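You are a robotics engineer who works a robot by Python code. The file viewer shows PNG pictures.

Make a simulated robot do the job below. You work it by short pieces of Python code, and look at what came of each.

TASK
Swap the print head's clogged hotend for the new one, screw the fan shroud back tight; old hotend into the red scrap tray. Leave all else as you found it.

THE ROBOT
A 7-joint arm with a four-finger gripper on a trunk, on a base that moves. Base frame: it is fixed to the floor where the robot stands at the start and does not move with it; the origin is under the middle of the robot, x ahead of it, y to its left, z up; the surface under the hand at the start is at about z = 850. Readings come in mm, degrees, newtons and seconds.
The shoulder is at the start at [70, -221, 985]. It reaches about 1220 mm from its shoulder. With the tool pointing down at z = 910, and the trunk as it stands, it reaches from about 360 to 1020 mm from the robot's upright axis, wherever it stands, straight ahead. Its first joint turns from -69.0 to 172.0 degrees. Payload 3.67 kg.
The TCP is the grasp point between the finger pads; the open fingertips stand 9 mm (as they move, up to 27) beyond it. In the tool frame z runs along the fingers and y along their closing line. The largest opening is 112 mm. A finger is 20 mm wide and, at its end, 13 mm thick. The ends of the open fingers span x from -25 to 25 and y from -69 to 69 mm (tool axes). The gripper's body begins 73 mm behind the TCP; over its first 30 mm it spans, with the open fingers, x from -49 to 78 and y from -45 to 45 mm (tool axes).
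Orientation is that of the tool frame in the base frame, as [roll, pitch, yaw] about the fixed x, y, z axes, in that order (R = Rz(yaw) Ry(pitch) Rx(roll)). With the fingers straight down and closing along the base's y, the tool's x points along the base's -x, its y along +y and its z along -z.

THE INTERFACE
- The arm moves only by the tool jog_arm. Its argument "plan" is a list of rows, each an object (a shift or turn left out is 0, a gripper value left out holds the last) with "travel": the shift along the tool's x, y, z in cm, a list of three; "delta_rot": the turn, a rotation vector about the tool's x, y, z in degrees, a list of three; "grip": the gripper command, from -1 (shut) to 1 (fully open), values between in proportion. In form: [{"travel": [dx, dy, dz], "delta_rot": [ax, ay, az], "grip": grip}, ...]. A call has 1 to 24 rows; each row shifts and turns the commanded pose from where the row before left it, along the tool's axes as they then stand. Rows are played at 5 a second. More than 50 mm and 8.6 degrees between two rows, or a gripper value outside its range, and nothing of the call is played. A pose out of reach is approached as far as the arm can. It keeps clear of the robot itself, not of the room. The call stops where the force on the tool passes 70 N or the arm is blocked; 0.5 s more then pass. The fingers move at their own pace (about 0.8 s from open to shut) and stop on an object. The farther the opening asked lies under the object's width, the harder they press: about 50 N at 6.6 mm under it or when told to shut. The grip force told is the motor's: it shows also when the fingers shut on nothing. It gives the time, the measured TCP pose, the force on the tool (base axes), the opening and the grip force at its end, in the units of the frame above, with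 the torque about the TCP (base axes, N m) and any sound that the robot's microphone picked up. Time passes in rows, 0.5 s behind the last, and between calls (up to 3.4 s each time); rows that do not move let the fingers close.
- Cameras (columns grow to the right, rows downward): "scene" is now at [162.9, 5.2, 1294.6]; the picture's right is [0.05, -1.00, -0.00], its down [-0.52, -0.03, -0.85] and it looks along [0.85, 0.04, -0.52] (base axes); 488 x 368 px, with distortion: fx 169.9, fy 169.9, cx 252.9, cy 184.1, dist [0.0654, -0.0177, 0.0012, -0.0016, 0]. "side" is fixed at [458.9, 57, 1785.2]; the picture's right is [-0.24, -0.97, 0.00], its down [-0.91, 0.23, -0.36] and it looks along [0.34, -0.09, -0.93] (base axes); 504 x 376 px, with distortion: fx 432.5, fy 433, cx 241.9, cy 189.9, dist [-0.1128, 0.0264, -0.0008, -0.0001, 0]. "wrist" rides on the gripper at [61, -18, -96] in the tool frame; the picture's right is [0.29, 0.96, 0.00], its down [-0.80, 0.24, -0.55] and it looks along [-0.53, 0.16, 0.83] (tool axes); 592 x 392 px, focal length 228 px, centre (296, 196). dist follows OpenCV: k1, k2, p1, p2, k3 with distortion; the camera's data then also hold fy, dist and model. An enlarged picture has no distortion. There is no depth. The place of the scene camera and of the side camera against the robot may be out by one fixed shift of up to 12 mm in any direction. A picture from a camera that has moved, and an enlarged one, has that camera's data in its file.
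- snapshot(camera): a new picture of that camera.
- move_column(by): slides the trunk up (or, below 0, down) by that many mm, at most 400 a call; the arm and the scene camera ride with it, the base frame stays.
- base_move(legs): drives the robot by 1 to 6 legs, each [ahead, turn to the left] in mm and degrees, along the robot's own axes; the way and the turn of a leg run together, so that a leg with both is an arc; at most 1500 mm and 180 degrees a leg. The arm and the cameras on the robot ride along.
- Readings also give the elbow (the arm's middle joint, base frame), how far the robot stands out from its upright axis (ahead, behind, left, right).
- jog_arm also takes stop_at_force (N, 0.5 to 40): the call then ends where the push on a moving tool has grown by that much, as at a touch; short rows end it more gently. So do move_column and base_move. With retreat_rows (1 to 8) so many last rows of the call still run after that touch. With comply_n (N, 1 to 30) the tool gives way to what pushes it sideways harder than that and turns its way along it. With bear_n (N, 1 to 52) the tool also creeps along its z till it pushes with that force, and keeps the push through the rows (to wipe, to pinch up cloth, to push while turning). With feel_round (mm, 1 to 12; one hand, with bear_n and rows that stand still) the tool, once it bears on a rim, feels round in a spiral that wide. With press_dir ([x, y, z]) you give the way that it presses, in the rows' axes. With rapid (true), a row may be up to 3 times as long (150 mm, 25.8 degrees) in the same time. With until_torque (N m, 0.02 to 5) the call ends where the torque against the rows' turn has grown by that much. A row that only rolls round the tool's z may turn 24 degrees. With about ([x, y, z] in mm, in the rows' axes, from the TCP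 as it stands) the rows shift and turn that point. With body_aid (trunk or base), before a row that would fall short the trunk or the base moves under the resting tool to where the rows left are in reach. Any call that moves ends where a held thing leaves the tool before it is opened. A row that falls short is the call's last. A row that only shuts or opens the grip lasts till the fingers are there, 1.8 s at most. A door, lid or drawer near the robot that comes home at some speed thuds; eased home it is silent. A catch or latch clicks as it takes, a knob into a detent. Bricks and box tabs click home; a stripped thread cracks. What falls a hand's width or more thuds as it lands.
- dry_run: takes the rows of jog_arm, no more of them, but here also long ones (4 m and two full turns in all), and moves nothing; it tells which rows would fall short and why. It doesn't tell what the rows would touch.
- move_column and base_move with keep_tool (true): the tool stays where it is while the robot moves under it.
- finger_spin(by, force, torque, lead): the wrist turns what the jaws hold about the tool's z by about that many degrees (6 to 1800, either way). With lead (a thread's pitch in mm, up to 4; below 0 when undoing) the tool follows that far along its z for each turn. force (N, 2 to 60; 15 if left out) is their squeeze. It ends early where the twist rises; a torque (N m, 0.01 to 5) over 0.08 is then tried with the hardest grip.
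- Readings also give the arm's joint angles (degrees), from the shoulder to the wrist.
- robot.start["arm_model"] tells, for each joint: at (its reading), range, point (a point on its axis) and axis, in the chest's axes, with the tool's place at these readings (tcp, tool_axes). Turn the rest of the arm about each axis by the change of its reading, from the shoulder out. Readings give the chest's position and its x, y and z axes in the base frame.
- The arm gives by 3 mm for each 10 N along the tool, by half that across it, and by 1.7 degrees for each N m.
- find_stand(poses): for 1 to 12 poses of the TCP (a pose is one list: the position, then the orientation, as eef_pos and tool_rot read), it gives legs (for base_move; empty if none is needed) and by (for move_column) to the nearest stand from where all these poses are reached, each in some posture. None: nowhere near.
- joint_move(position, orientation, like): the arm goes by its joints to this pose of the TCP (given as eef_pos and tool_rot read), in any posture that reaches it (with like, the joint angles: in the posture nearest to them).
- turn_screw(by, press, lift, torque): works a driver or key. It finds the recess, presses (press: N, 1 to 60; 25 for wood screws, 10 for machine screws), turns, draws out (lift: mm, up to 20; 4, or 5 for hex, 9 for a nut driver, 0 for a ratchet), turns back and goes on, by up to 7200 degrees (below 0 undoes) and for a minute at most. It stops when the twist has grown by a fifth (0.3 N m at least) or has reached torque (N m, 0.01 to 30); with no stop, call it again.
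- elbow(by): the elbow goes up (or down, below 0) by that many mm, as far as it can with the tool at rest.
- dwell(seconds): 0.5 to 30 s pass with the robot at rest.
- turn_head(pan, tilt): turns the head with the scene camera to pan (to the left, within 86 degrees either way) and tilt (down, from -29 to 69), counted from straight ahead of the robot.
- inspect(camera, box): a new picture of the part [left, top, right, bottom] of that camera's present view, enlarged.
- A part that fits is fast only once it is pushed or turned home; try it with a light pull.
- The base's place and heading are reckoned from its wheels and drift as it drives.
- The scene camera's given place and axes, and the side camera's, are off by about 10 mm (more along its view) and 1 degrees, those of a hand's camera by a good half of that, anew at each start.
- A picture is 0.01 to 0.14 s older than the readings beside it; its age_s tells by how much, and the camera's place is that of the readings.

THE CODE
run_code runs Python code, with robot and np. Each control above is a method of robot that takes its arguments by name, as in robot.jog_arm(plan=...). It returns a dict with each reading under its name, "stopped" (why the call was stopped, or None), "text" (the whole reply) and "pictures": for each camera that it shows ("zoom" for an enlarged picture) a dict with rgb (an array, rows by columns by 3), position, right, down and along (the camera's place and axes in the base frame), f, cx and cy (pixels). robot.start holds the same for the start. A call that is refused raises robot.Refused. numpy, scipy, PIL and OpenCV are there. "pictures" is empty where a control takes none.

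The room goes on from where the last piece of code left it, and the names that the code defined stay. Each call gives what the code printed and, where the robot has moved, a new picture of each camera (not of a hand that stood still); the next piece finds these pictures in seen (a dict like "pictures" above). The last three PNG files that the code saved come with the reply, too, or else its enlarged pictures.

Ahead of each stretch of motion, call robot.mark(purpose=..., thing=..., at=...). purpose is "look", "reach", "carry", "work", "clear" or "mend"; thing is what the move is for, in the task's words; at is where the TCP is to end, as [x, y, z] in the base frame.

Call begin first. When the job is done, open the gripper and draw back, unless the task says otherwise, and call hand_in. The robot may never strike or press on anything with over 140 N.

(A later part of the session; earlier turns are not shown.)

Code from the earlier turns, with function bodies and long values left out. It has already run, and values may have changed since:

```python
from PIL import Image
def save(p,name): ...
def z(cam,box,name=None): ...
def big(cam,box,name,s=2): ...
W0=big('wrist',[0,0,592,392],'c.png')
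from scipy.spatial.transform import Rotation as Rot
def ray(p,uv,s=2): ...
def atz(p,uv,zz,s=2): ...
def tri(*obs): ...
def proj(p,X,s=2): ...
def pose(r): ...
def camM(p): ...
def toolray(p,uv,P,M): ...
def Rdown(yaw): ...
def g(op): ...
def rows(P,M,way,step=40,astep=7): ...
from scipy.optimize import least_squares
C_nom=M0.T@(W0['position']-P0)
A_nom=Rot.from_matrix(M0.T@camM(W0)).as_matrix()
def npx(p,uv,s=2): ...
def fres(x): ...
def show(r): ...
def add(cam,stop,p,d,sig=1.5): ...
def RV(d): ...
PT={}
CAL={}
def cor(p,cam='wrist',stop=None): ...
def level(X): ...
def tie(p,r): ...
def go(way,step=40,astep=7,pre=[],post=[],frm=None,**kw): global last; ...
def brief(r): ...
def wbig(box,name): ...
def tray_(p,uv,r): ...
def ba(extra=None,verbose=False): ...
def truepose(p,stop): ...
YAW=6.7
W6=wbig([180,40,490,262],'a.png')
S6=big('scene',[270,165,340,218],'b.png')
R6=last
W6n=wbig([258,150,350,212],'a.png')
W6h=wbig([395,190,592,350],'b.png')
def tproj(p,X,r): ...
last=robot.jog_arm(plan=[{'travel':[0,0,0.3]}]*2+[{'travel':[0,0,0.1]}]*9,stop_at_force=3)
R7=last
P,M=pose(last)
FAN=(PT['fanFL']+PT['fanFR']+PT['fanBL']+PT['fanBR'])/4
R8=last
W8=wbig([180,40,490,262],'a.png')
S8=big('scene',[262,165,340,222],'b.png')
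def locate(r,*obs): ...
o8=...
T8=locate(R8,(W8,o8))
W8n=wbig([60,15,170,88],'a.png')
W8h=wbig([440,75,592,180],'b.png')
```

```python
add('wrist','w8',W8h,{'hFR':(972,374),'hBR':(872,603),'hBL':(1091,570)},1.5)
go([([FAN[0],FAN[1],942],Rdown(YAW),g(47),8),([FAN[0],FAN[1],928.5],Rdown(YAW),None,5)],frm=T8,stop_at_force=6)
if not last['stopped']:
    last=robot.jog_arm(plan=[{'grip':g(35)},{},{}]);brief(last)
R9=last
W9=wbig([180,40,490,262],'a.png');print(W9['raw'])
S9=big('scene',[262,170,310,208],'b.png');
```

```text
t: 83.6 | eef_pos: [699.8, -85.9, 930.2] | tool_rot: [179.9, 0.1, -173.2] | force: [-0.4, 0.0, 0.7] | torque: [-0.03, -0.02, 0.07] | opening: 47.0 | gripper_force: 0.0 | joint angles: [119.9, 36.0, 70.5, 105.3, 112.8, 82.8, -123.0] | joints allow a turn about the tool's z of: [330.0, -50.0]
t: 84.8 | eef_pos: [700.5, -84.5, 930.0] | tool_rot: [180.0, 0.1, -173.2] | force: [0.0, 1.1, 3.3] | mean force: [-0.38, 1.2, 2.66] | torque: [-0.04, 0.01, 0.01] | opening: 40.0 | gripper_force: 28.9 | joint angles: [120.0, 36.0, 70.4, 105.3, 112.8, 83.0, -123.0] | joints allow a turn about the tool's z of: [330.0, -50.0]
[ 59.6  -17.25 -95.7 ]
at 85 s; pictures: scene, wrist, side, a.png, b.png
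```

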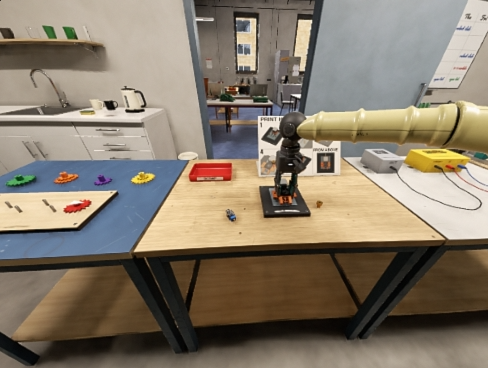

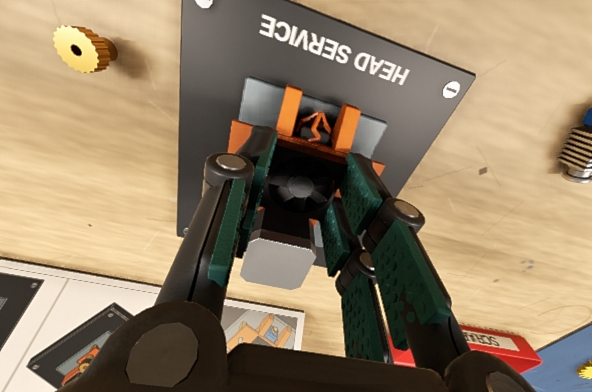

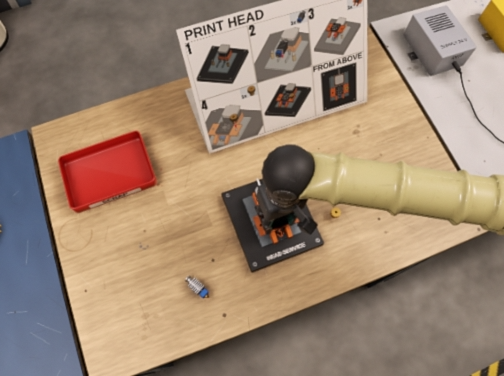

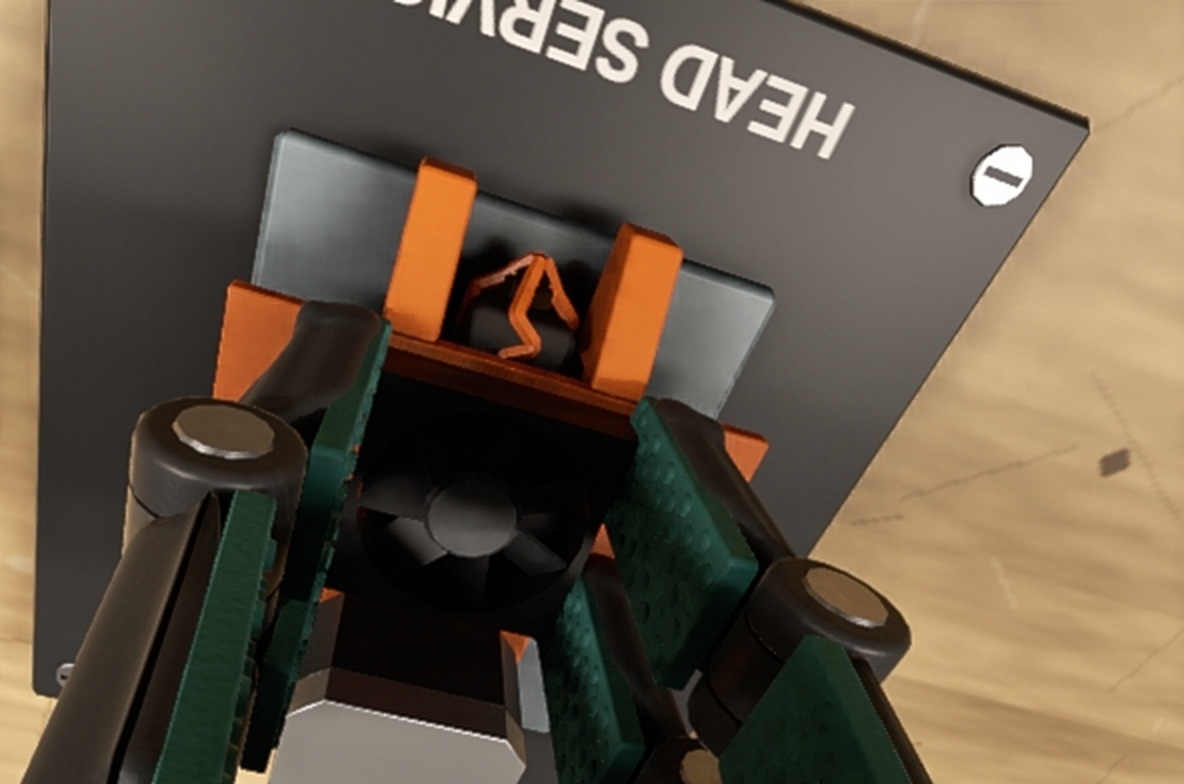

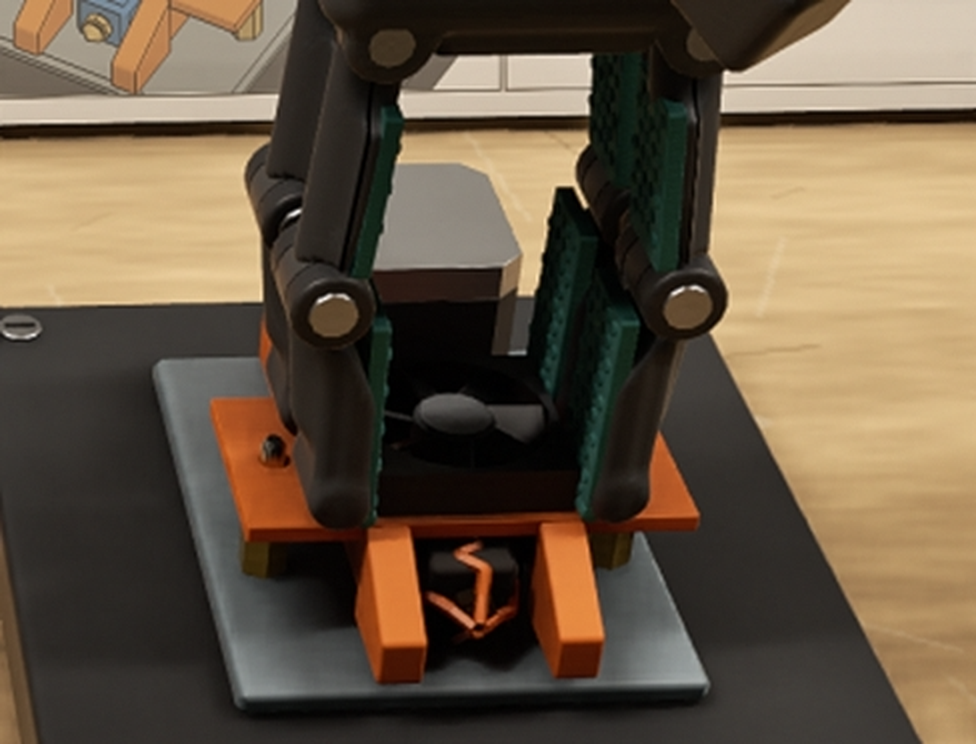

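```python
o9={'scrFL':(1002,176),'spot':(1115,462),'mFR':(326,700),'mFL':(508,742),'mR1':(287,714)}
T9=locate(R9,(W9,o9))
print([atz(cor(W0),u,848.5) for u in ((100,80),(780,213))])
SHP=np.array([572,-99.])
robot.mark(purpose='carry',thing='fan shroud',at=[572,-99,903])
last=robot.jog_arm(plan=[{'travel':[0,0.03,-0.3]}]+[{'travel':[0,0,-0.5]}]*3+[{'travel':[0,0,-1.0]}]*2,stop_at_force=15);brief(last)
R10=last
W10=wbig([180,40,490,262],'a.png');print(W10['raw'])
S10=big('scene',[262,170,310,208],'b.png');
```

```text
located [700.78 -84.64 930.  ] [-179.99    0.09 -173.25] d [ 0.28 -0.14 -0.   -0.01  0.01 -0.05] rms 0.72
[array([510.12, -92.46, 848.5 ]), array([456.96, 349.69, 848.5 ])]
t: 86.9 | eef_pos: [701.5, -85.1, 968.4] | tool_rot: [179.9, 0.1, -173.2] | force: [0.3, 0.1, 0.1] | torque: [-0.01, -0.02, 0.01] | opening: 40.0 | gripper_force: 28.9 | joint angles: [122.0, 35.7, 71.8, 103.7, 115.1, 85.5, -123.9] | joints allow a turn about the tool's z of: [330.0, -50.0]
[ 61.69 -16.03 -94.64]
at 87 s; pictures: scene, wrist, side, a.png, b.png
```

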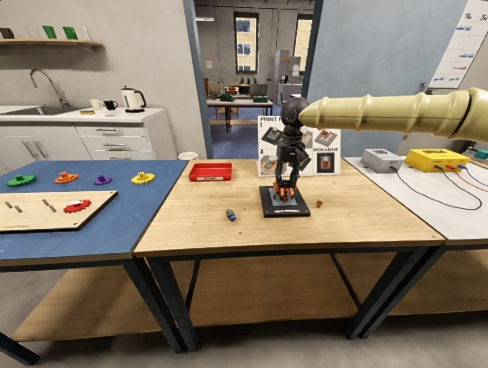

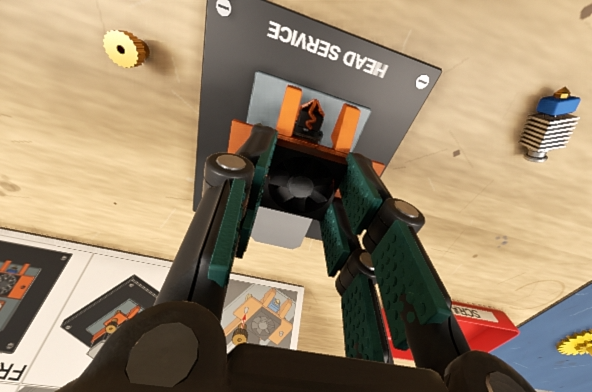

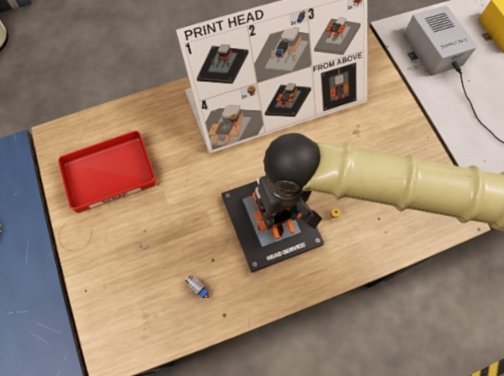

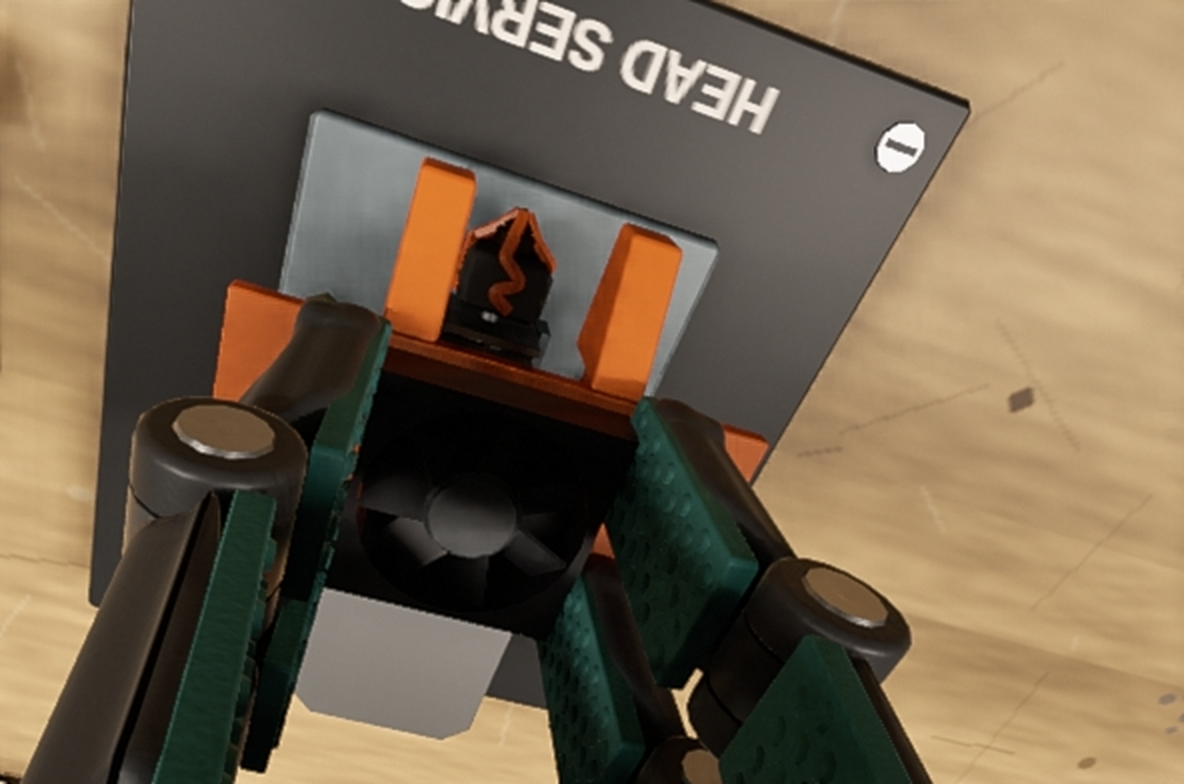

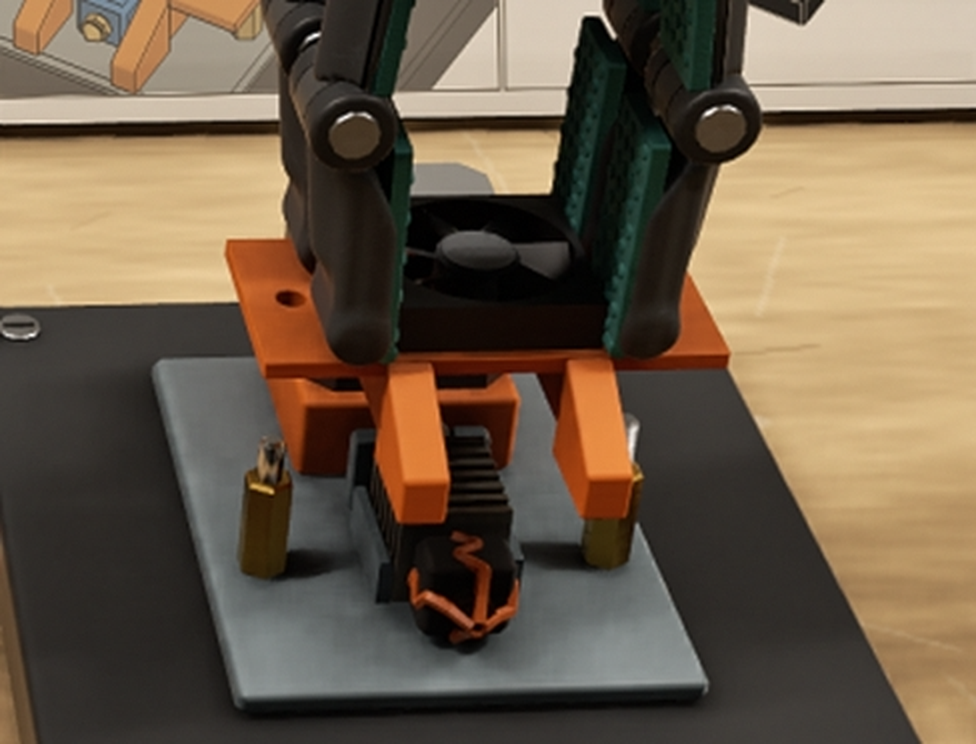

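```python
U=np.array([np.cos(np.radians(YAW)),np.sin(np.radians(YAW)),0]);V=np.array([-U[1],U[0],0]);O=(PT['stud']+PT['pin'])/2*[1,1,0]
def huv(X): return np.array([(X-O)@U,(X-O)@V,X[2]])
def hxy(u,v,zz): return O+u*U+v*V+[0,0,zz]
def atv(p,uv,v):
    o,d=ray(p,uv);return huv(o+d*(v-(o-O)@V)/(d@V))
print([atv(cor(W6h,'wrist','w6'),uv,v) for uv,v in (((697,98),-21),((579,215),-21),((583,228),-20),((533,280),-20),((533,280),-17))])
SHP=np.array([700,72.])
robot.mark(purpose='carry',thing='fan shroud',at=[700,72,900])
P,M=pose(last)
go([([701,-65,982],Rdown(YAW)),([700,20,978],Rdown(YAW)),([700,62,955],Rdown(YAW)),([*SHP,925],Rdown(YAW)),([*SHP,908],Rdown(YAW),None,10)],step=32)
last=robot.jog_arm(plan=[{'travel':[0,0,0.2]}]*2+[{'travel':[0,0,0.12]}]*10,stop_at_force=3);brief(last)
R11=last
W11=wbig([180,40,490,262],'a.png');print(W11['raw'])
S11=big('scene',[215,175,275,220],'b.png');
S11h=big('scene',[268,180,302,206],'c.png');
```

```text
[array([-43.49, -21.  , 879.61]), array([-22.75, -21.  , 879.23]), array([-21.5 , -20.  , 880.14]), array([-11.4 , -20.  , 880.27]), array([ -9.75, -17.  , 877.87])]
t: 89.2 | eef_pos: [698.5, 71.9, 908.1] | tool_rot: [179.9, 0.1, -173.2] | force: [-0.6, 0.5, -0.2] | torque: [0.01, -0.01, 0.04] | opening: 40.0 | gripper_force: 28.4 | joint angles: [117.2, 20.2, 72.1, 98.6, 114.3, 79.1, -114.8] | joints allow a turn about the tool's z of: [320.0, -60.0]
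t: 91.2 | eef_pos: [699.1, 71.5, 898.1] | tool_rot: [180.0, 0.0, -173.2] | force: [-0.9, 0.6, 1.3] | torque: [-0.05, 0.08, 0.01] | opening: 40.0 | gripper_force: 28.4 | joint angles: [116.7, 20.3, 71.8, 98.8, 113.8, 78.7, -114.7] | joints allow a turn about the tool's z of: [320.0, -60.0] | stopped in row 8: the force on the tool changed by as much as was asked; the commanded pose now lies on the row's line, as far along as the tool got
[ 61.91 -19.2  -96.1 ]
at 91 s; pictures: scene, wrist, side, a.png, b.png, c.png
```

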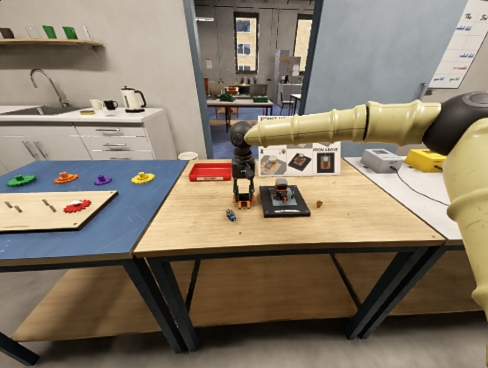

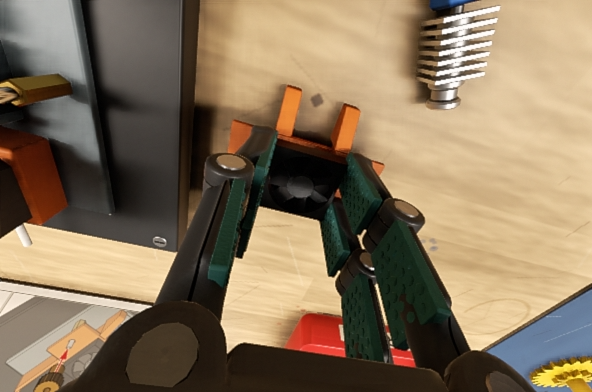

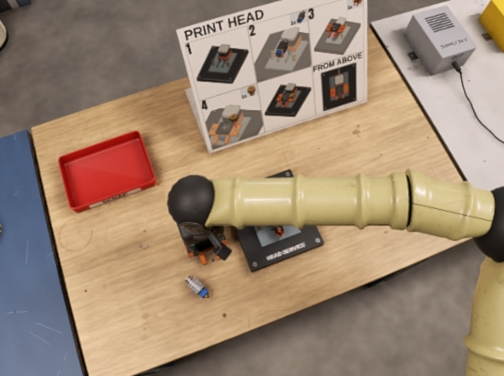

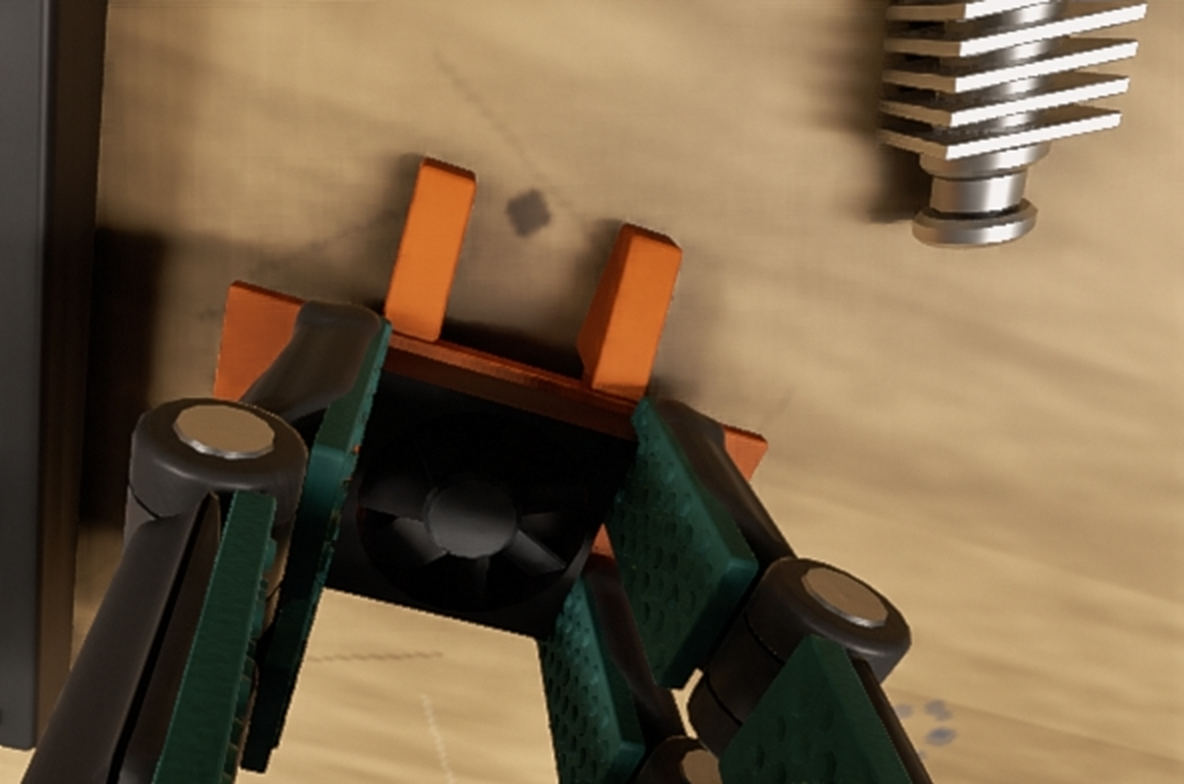

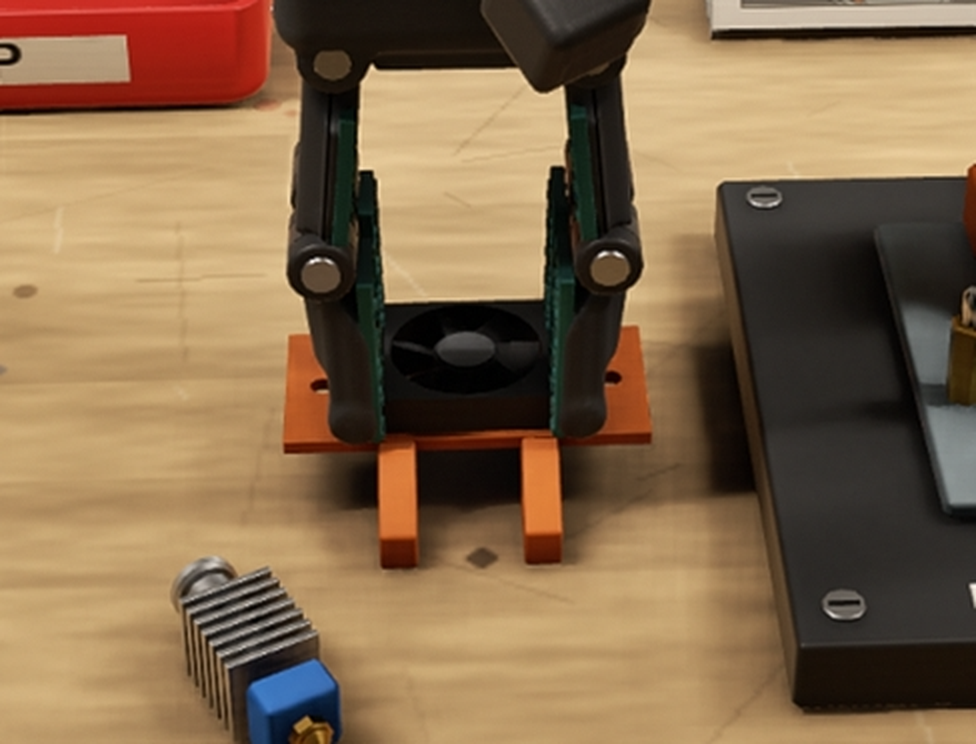

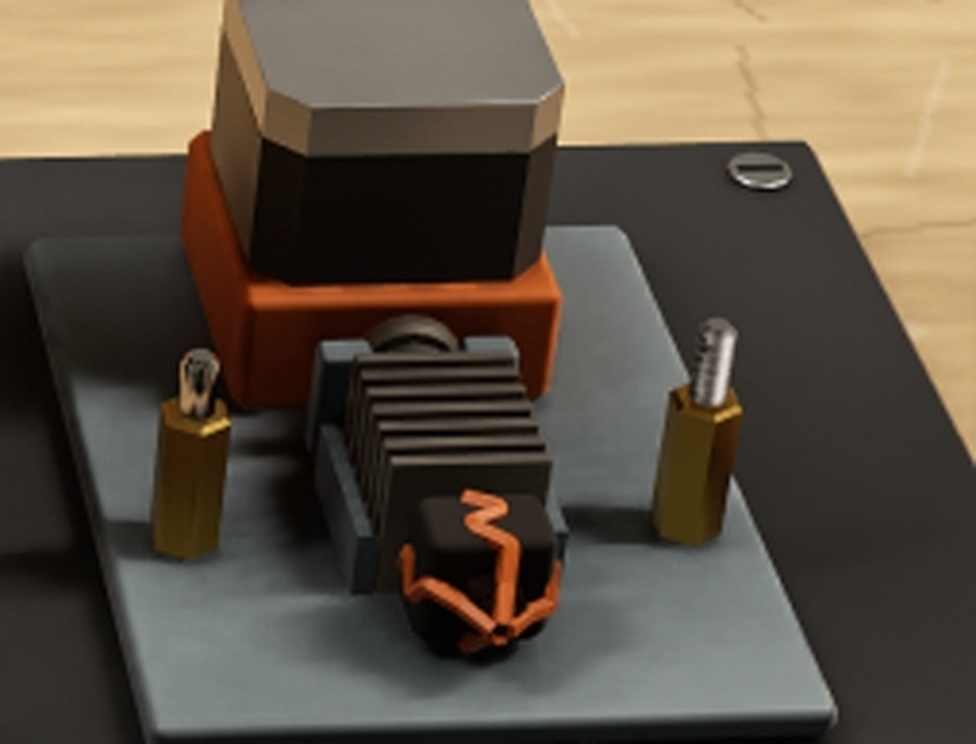

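```python
SHPARK=pose(R11)
W11n=wbig([370,0,540,115],'c.png')
q=cor(S11h,'scene')
print([huv(atz(q,u,895.5)) for u in ((391,460),(551,459),(357,357),(515,355))],huv(atz(q,(717,322),908.7)))
robot.mark(purpose='clear',thing='fan shroud',at=[699,72,925])
P,M=pose(last)
go([(P+[0,0,12],M,None,12),(P+[0,0,28],M,None,20)],pre=[{'grip':g(50)}])
robot.mark(purpose='reach',thing='clogged hotend',at=[700,-84,912])
go([([699,45,955],Rdown(YAW),g(42)),([698,-10,970],Rdown(YAW),g(34)),([698,-62,970],Rdown(YAW)),(hxy(-1,0,955),Rdown(YAW))],step=35)
R12=last
W12=wbig([180,40,490,262],'a.png');print(W12['raw'])
W12z=wbig([235,100,385,200],'b.png')
S12=big('scene',[215,175,275,220],'c.png');
```

```text
[array([-10.32,  10.25, 895.5 ]), array([-11.05, -11.35, 895.5 ]), array([ 13.72,  10.02, 895.5 ]), array([ 13.24, -12.03, 895.5 ])] [  1.15 -35.38 908.7 ]
t: 92.5 | eef_pos: [698.4, 72.7, 927.5] | tool_rot: [179.9, 0.0, -173.2] | force: [0.8, -0.2, 0.5] | torque: [0.02, -0.04, 0.0] | opening: 50.3 | gripper_force: 0.1 | joint angles: [118.1, 20.3, 73.0, 97.8, 115.4, 80.5, -115.4] | joints allow a turn about the tool's z of: [320.0, -60.0]
t: 94.3 | eef_pos: [699.8, -84.6, 955.6] | tool_rot: [179.8, 0.1, -173.2] | force: [0.4, 0.4, -0.6] | torque: [0.0, 0.02, 0.02] | opening: 34.4 | gripper_force: 0.0 | joint angles: [121.1, 36.0, 71.7, 104.4, 114.3, 84.8, -123.6] | joints allow a turn about the tool's z of: [330.0, -50.0]
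[ 60.75 -18.99 -95.17]
at 94 s; pictures: scene, wrist, side, a.png, b.png, c.png
```

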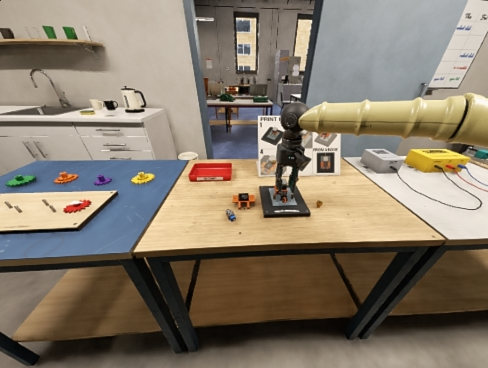

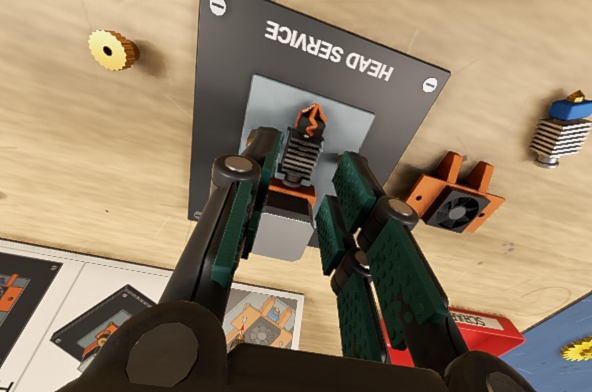

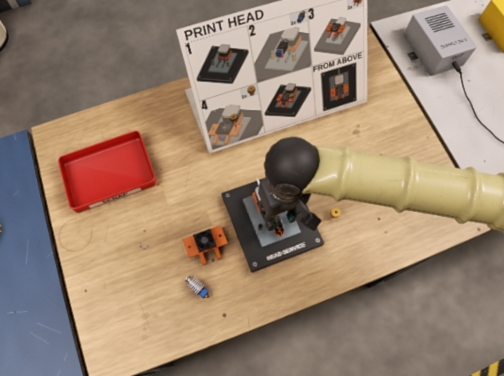

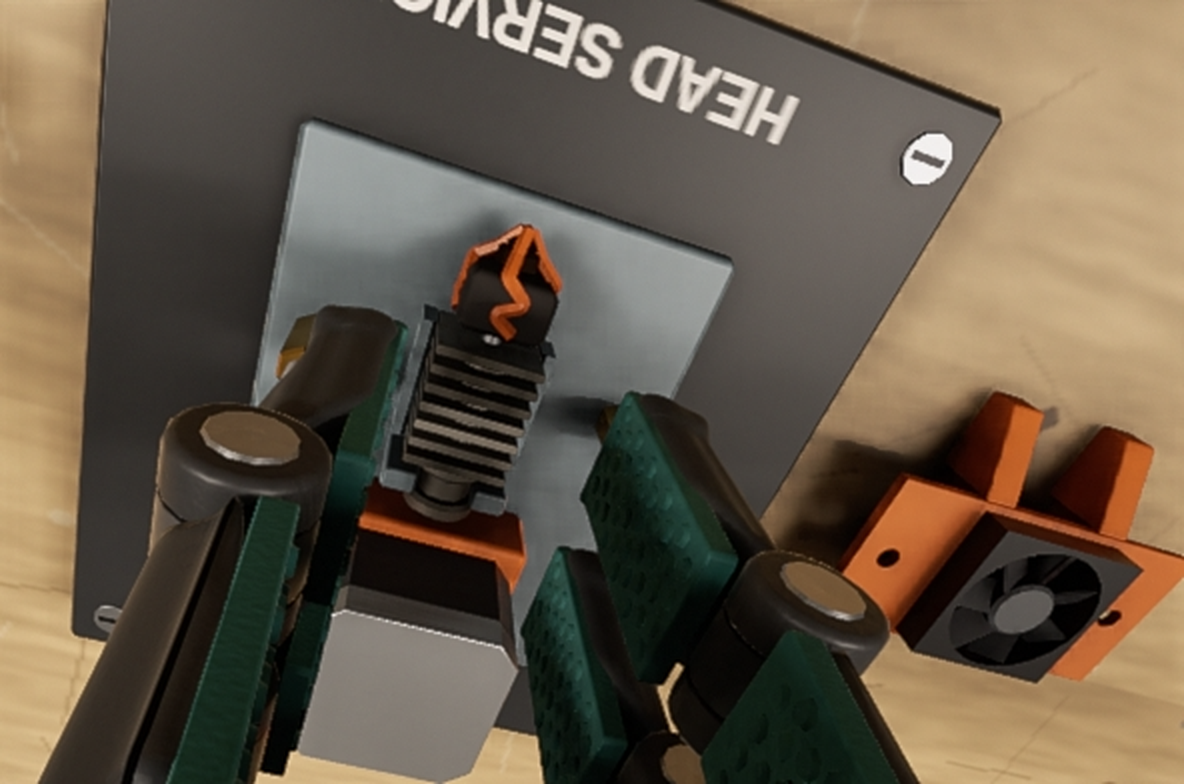

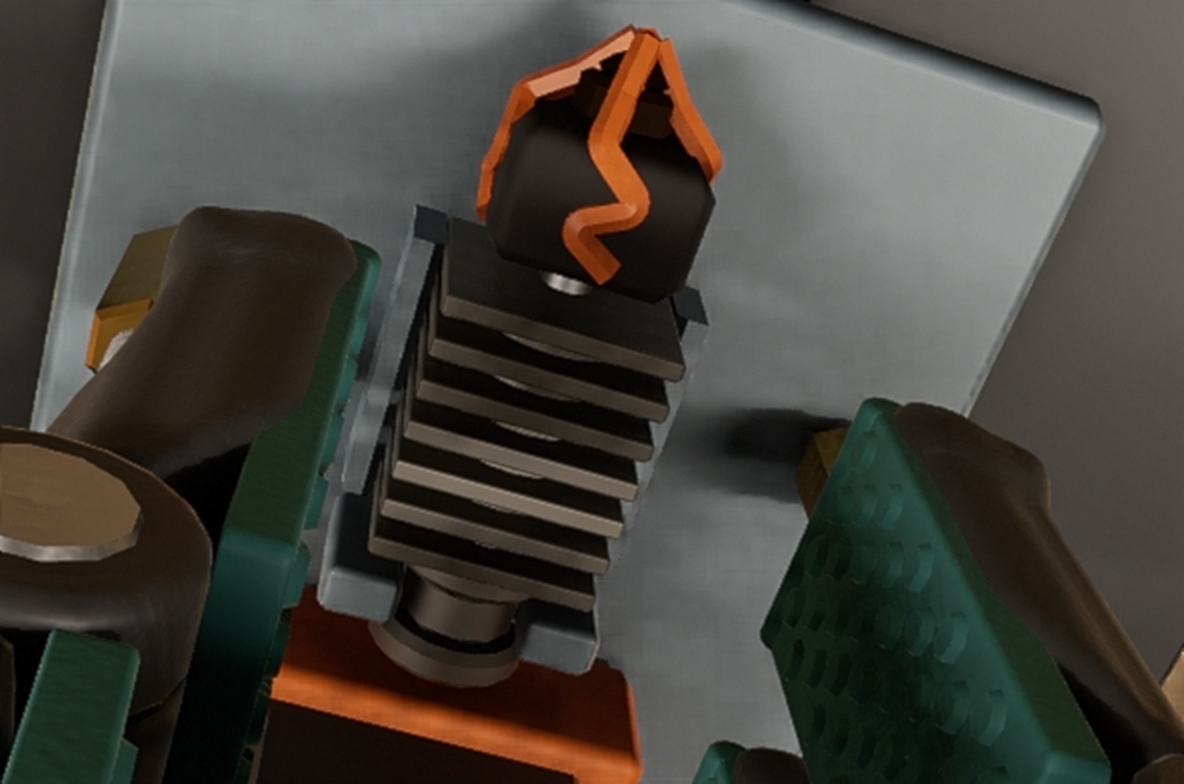

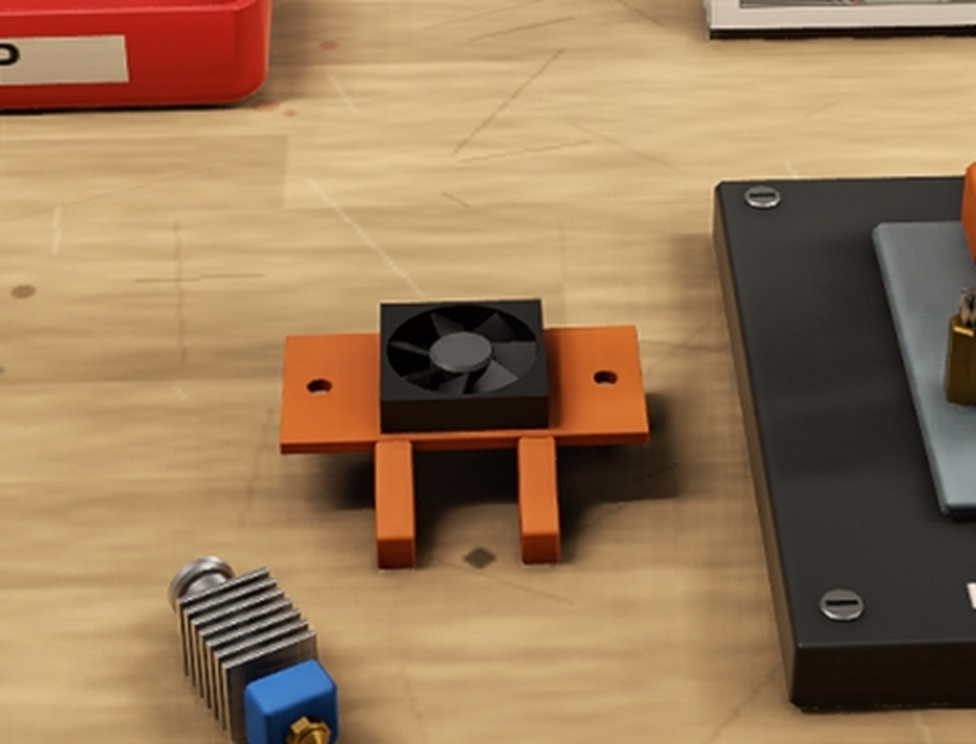

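```python
o12={'scrFL':(927,159),'mFR':(345,610),'mFL':(502,646),'mR1':(314,624) ,'mL1':(517,670)};del o12['mR1']
add('wrist','w12',W12,o12,1.2)
add('wrist','w12',W12z,{'oFR':(444,297),'oFL':(685,366),'oBR':(368,551),'oBL':(590,612),'fkBR':(318,606),'fkBL':(590,675),'fkFRi':(399,590),'fkFLi':(528,622),'rlFRo':(413,237),'rlFLo':(708,326),'rlFLi':(680,318)},2)
add('scene','s11',S11h,{'oFL':(391,463),'oFR':(551,461),'oBL':(357,356),'oBR':(515,354),'fkBL':(318,341),'fkBR':(512,337),'fkFRi':(464,350),'fkFLi':(371,354),'rlFLo':(357,538),'rlFLi':(375,537),'rlFRo':(567,532),'stud':(718,323),'pin':(200,354),'scrBR':(760,169),'mFL':(311,106),'mFR':(537,102),'mR1':(563,83),'mL1':(268,88)},2)
W12a=wbig([80,0,250,110],'a.png')
W12b=wbig([400,70,592,245],'b.png')
im=Image.fromarray(W11n['rgb']);im.resize((1184,784),Image.LANCZOS).save('c.png')
```

```text
at 94 s; pictures: a.png, b.png, c.png
```

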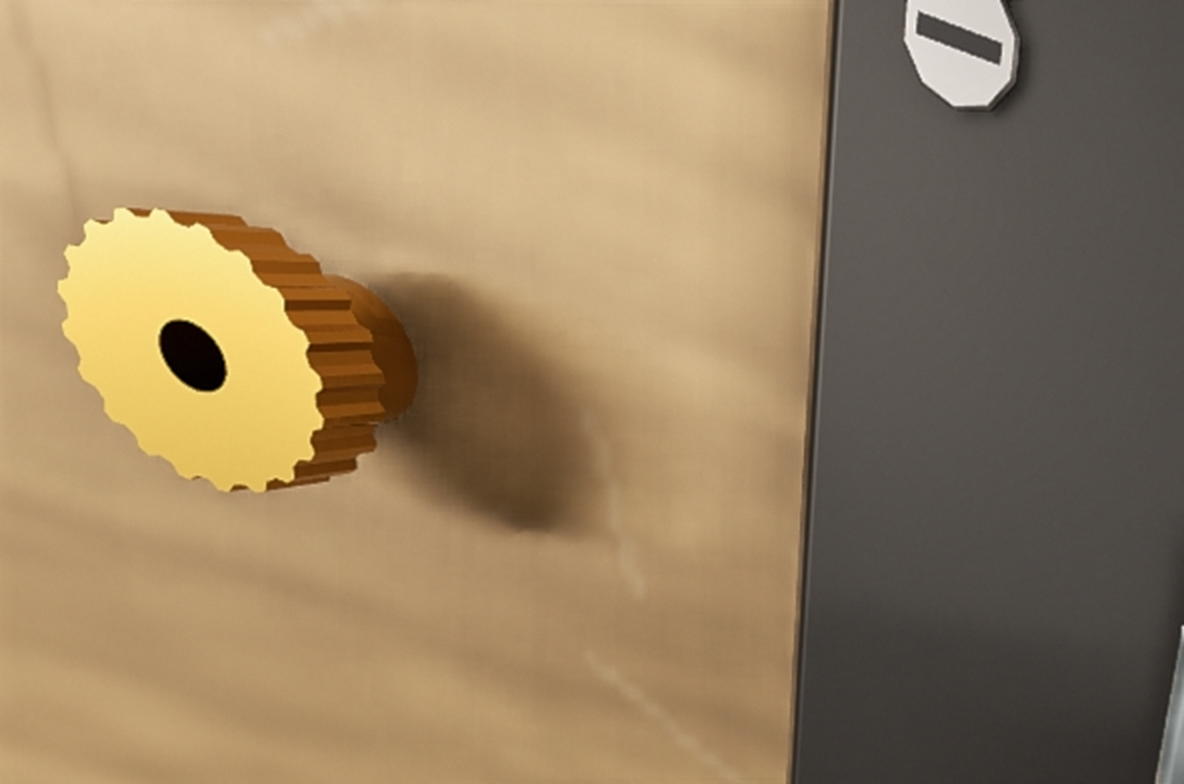

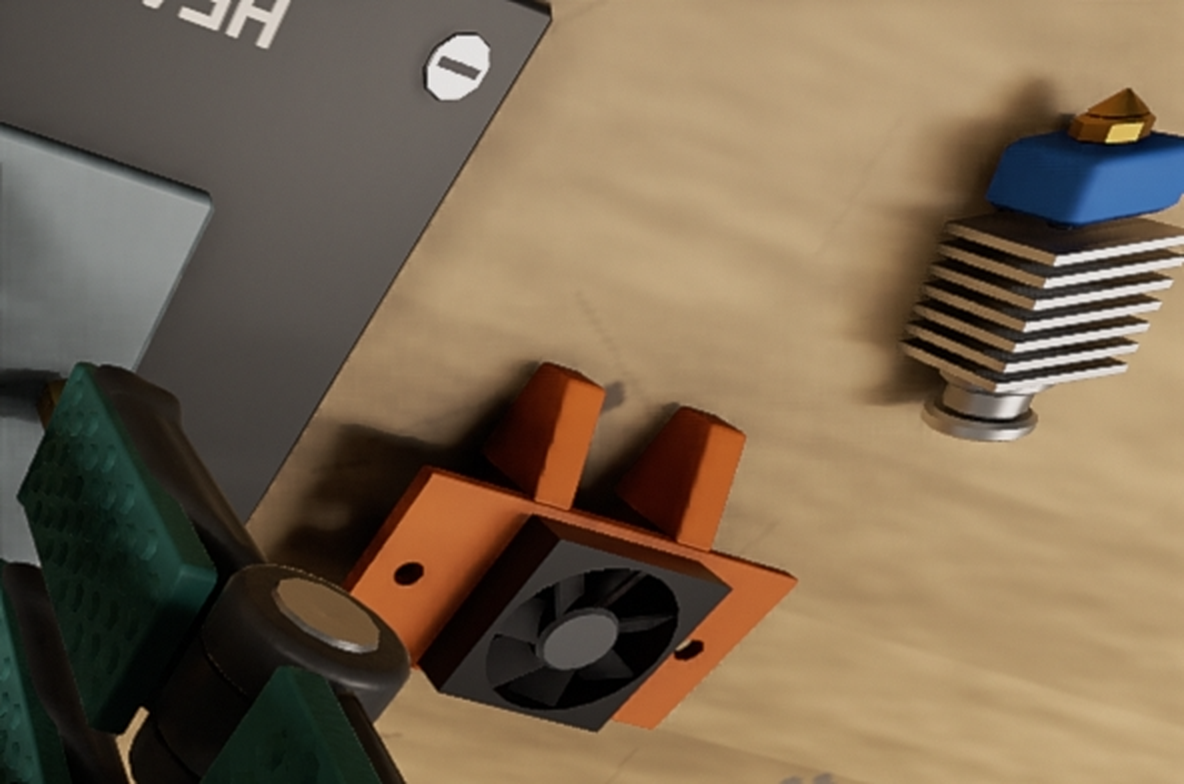

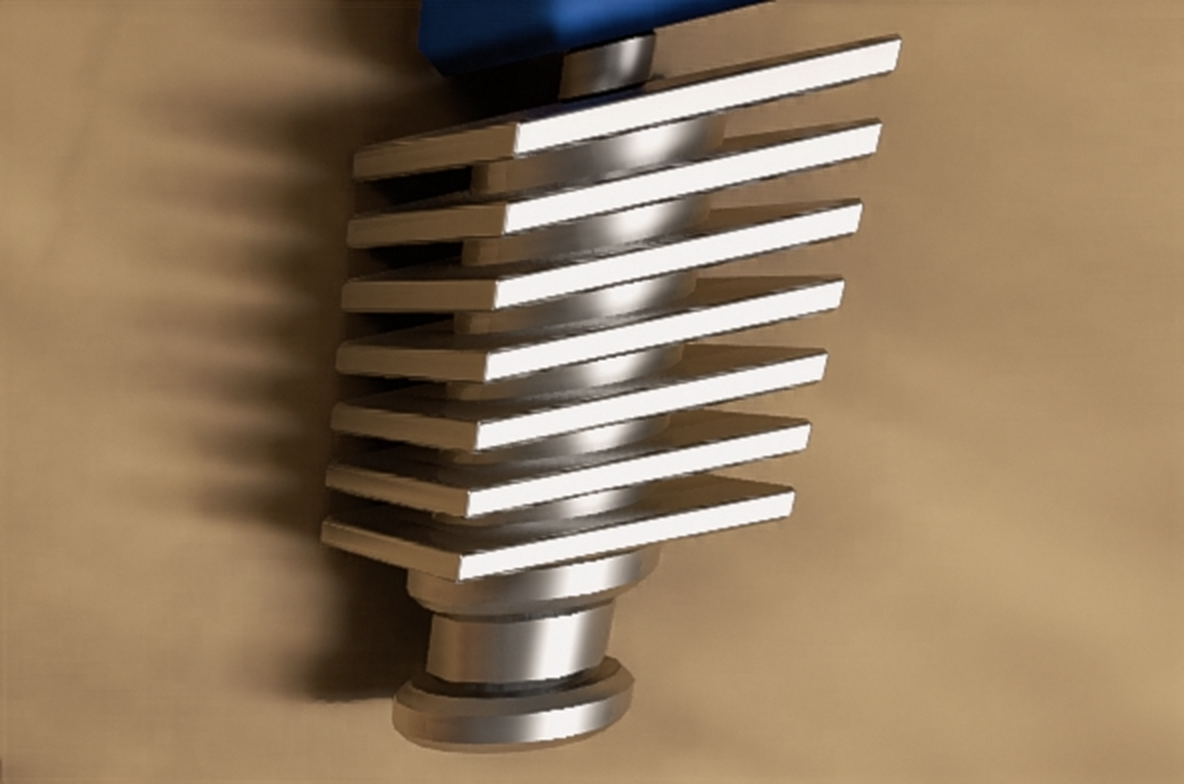

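```python
add('wrist','w12',W12a,{'scrFR':(960,38),'nutP':(193,355)},2)
add('wrist','w8',W8n,{'nutP':(526,387)},2)
add('scene','s8',S8,{'nutP':(725,480),'scrFR':(567,587),'scrFL':(63,603),'stud':(393,346),'fanhub':(281,344),'pin':(164,358)},1.2)
add('wrist','w12',W12b,{'htip':(1129,88),'hFR':(1058,256),'hBR':(996,391),'hBL':(1126,371),'pFR':(561,539),'pFL':(731,590),'pBL':(597,731),'pBR':(439,692),'pHR':(409,573),'phub':(581,643)},1.5)
add('scene','s12',S12,{'pFR':(548,397),'pFL':(382,401),'pBL':(380,303),'pBR':(541,299),'pHR':(605,377),'phub':(461,350),'scrFL':(841,603),'scrBL':(762,196),'hBL':(178,601),'hBR':(267,568),'hFR':(316,632),'hFL':(225,668)},1.2)
add('wrist','w11',W11n,{'hFR':(517,123),'hFL':(902,37),'hBR':(458,581),'hBL':(792,516)},2)
add('wrist','w11',W11,{'spot':(529,212)},1.5)
ba(level)
O=(PT['stud']+PT['pin'])/2*[1,1,0];print(O)
for k in ('stud','pin','oFR','oFL','oBR','oBL','fkBR','fkBL','fkFRi','fkFLi','rlFRo','rlFLo','rlFLi','mFR','mFL','plFR','plFL','scrFR','scrFL','scrBR','scrBL'): print(k,huv(PT[k]))
for k in ('hFR','hFL','hBR','hBL','htip','nutP','pFR','pFL','pBR','pBL','phub','spot'): print(k,PT[k])
T12=truepose(W12,'w12');print(T12[0],huv(T12[0]),Rot.from_matrix(T12[1]).as_euler('xyz',degrees=True))
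```

```text
rms 0.6721924381867502 [('fanBL', 'd', array([ 0.13, -2.65])), ('mBL', 'w1', array([-3.5 ,  0.36])), ('fanBR', 'w2', array([ 1.97, -3.03])), ('fanhub', 's6', array([-1.81, -2.92])), ('mBL', 'w8', array([ 2.71, -0.93]))]
wrist cal [-2.   -5.21  3.17  0.33 -0.34 -0.35] tool [ 1.89 -2.65  5.53] [24.84  4.98 56.01  8.88]
{'s0': array([ 0.11, -0.22,  0.44, -0.01, -0.01, -0.  ]), 'w0': array([ 0.15,  0.07, -0.05, -0.05,  0.05,  0.08]), 'w1': array([-0.5 , -0.18,  0.24,  0.02,  0.11,  0.08]), 'w2': array([-0.86,  0.62,  0.57, -0.02,  0.01, -0.06]), 'w3': array([ 0.43,  0.55, -2.44, -0.05,  0.09, -0.1 ]), 's6': array([-0.13,  0.16, -0.34,  0.01,  0.  ,  0.01]), 'w5': array([-0.  , -0.11,  0.07,  0.06, -0.  , -0.01]), 'w6': array([ 0.51, -0.48,  0.2 ,  0.05, -0.03, -0.03]), 's11': array([-0.02,  0.19,  0.01, -0.01, -0.01, -0.05]), 's12': array([ 0.17, -0.09, -0.1 ,  0.01,  0.07,  0.07]), 's8': array([-0.16,  0.01, -0.  , -0.01, -0.04, -0.03]), 'w11': array([ 0.52,  0.49, -0.45, -0.03,  0.  ,  0.02]), 'w12': array([-0.84, -0.28, -0.11, -0.05,  0.03,  0.09]), 'w8': array([ 0.7 , -0.31,  1.13,  0.03, -0.31, -0.13])}
[700.01 -84.09   0.  ]
stud [  0.12 -35.08 908.95]
pin [ -0.12  35.08 905.96]
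oFR [-11.98 -11.09 895.76]
oFL [-12.37  10.78 896.39]
oBR [ 13.32 -11.33 895.86]
oBL [ 13.28  10.59 896.19]
fkBR [ 22.69 -14.02 891.9 ]
fkBL [ 21.99  13.78 892.59]
fkFRi [ 18.59  -6.74 892.4 ]
fkFLi [ 18.53   6.39 892.08]
rlFRo [-12.64 -14.47 884.31]
rlFLo [-12.52  14.21 884.14]
rlFLi [-12.39  11.54 884.  ]
mFR [ 32.32 -15.75 924.81]
mFL [ 32.38  15.58 924.64]
plFR [-38.13 -45.96 873.72]
plFL [-38.12  45.12 873.54]
scrFR [-68.19 -73.35 870.21]
scrFL [-67.74  72.99 870.09]
scrBR [ 97.82 -73.41 870.07]
scrBL [ 97.89  72.64 870.11]
hFR [606.38  95.07 870.27]
hFL [594.25 112.92 870.08]
hBR [627.39 109.43 870.25]
hBL [615.27 127.17 870.26]
htip [581.09  90.88 859.42]
nutP [ 691.07 -223.2   873.51]
pFR [681.61  50.01 880.15]
pFL [677.17  89.24 880.32]
pBR [721.03  54.6  880.61]
pBL [716.55  94.45 880.21]
phub [699.17  72.59 880.02]
spot [658.9   64.51 848.48]
[699.93 -85.41 955.59] [ -0.23  -1.3  955.59] [ 179.72    0.13 -173.26]
at 94 s; pictures: none, as the robot has not moved
```

```python
GU=-11.5
tgt=hxy(GU,-0.2,913.3)
robot.mark(purpose='reach',thing='clogged hotend',at=tgt.tolist())
go([(hxy(GU,-0.2,940),Rdown(YAW),g(28),7),(tgt,Rdown(YAW),None,5)],frm=T12,stop_at_force=5)
R13=last
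W13=wbig([180,40,490,262],'a.png');print(W13['raw'],huv(pose(last)[0]))
S13=big('scene',[268,180,302,206],'b.png');
```

```text
t: 96.6 | eef_pos: [686.2, -84.1, 912.7] | tool_rot: [-179.9, 0.2, -173.2] | force: [-0.1, -0.7, -0.2] | torque: [-0.04, 0.02, -0.01] | opening: 28.4 | gripper_force: 0.1 | joint angles: [119.4, 36.5, 70.0, 107.8, 111.6, 81.9, -121.3] | joints allow a turn about the tool's z of: [330.0, -50.0]
[ 59.46 -18.52 -96.38] [-13.71   1.6  912.7 ]
at 97 s; pictures: scene, wrist, side, a.png, b.png
```

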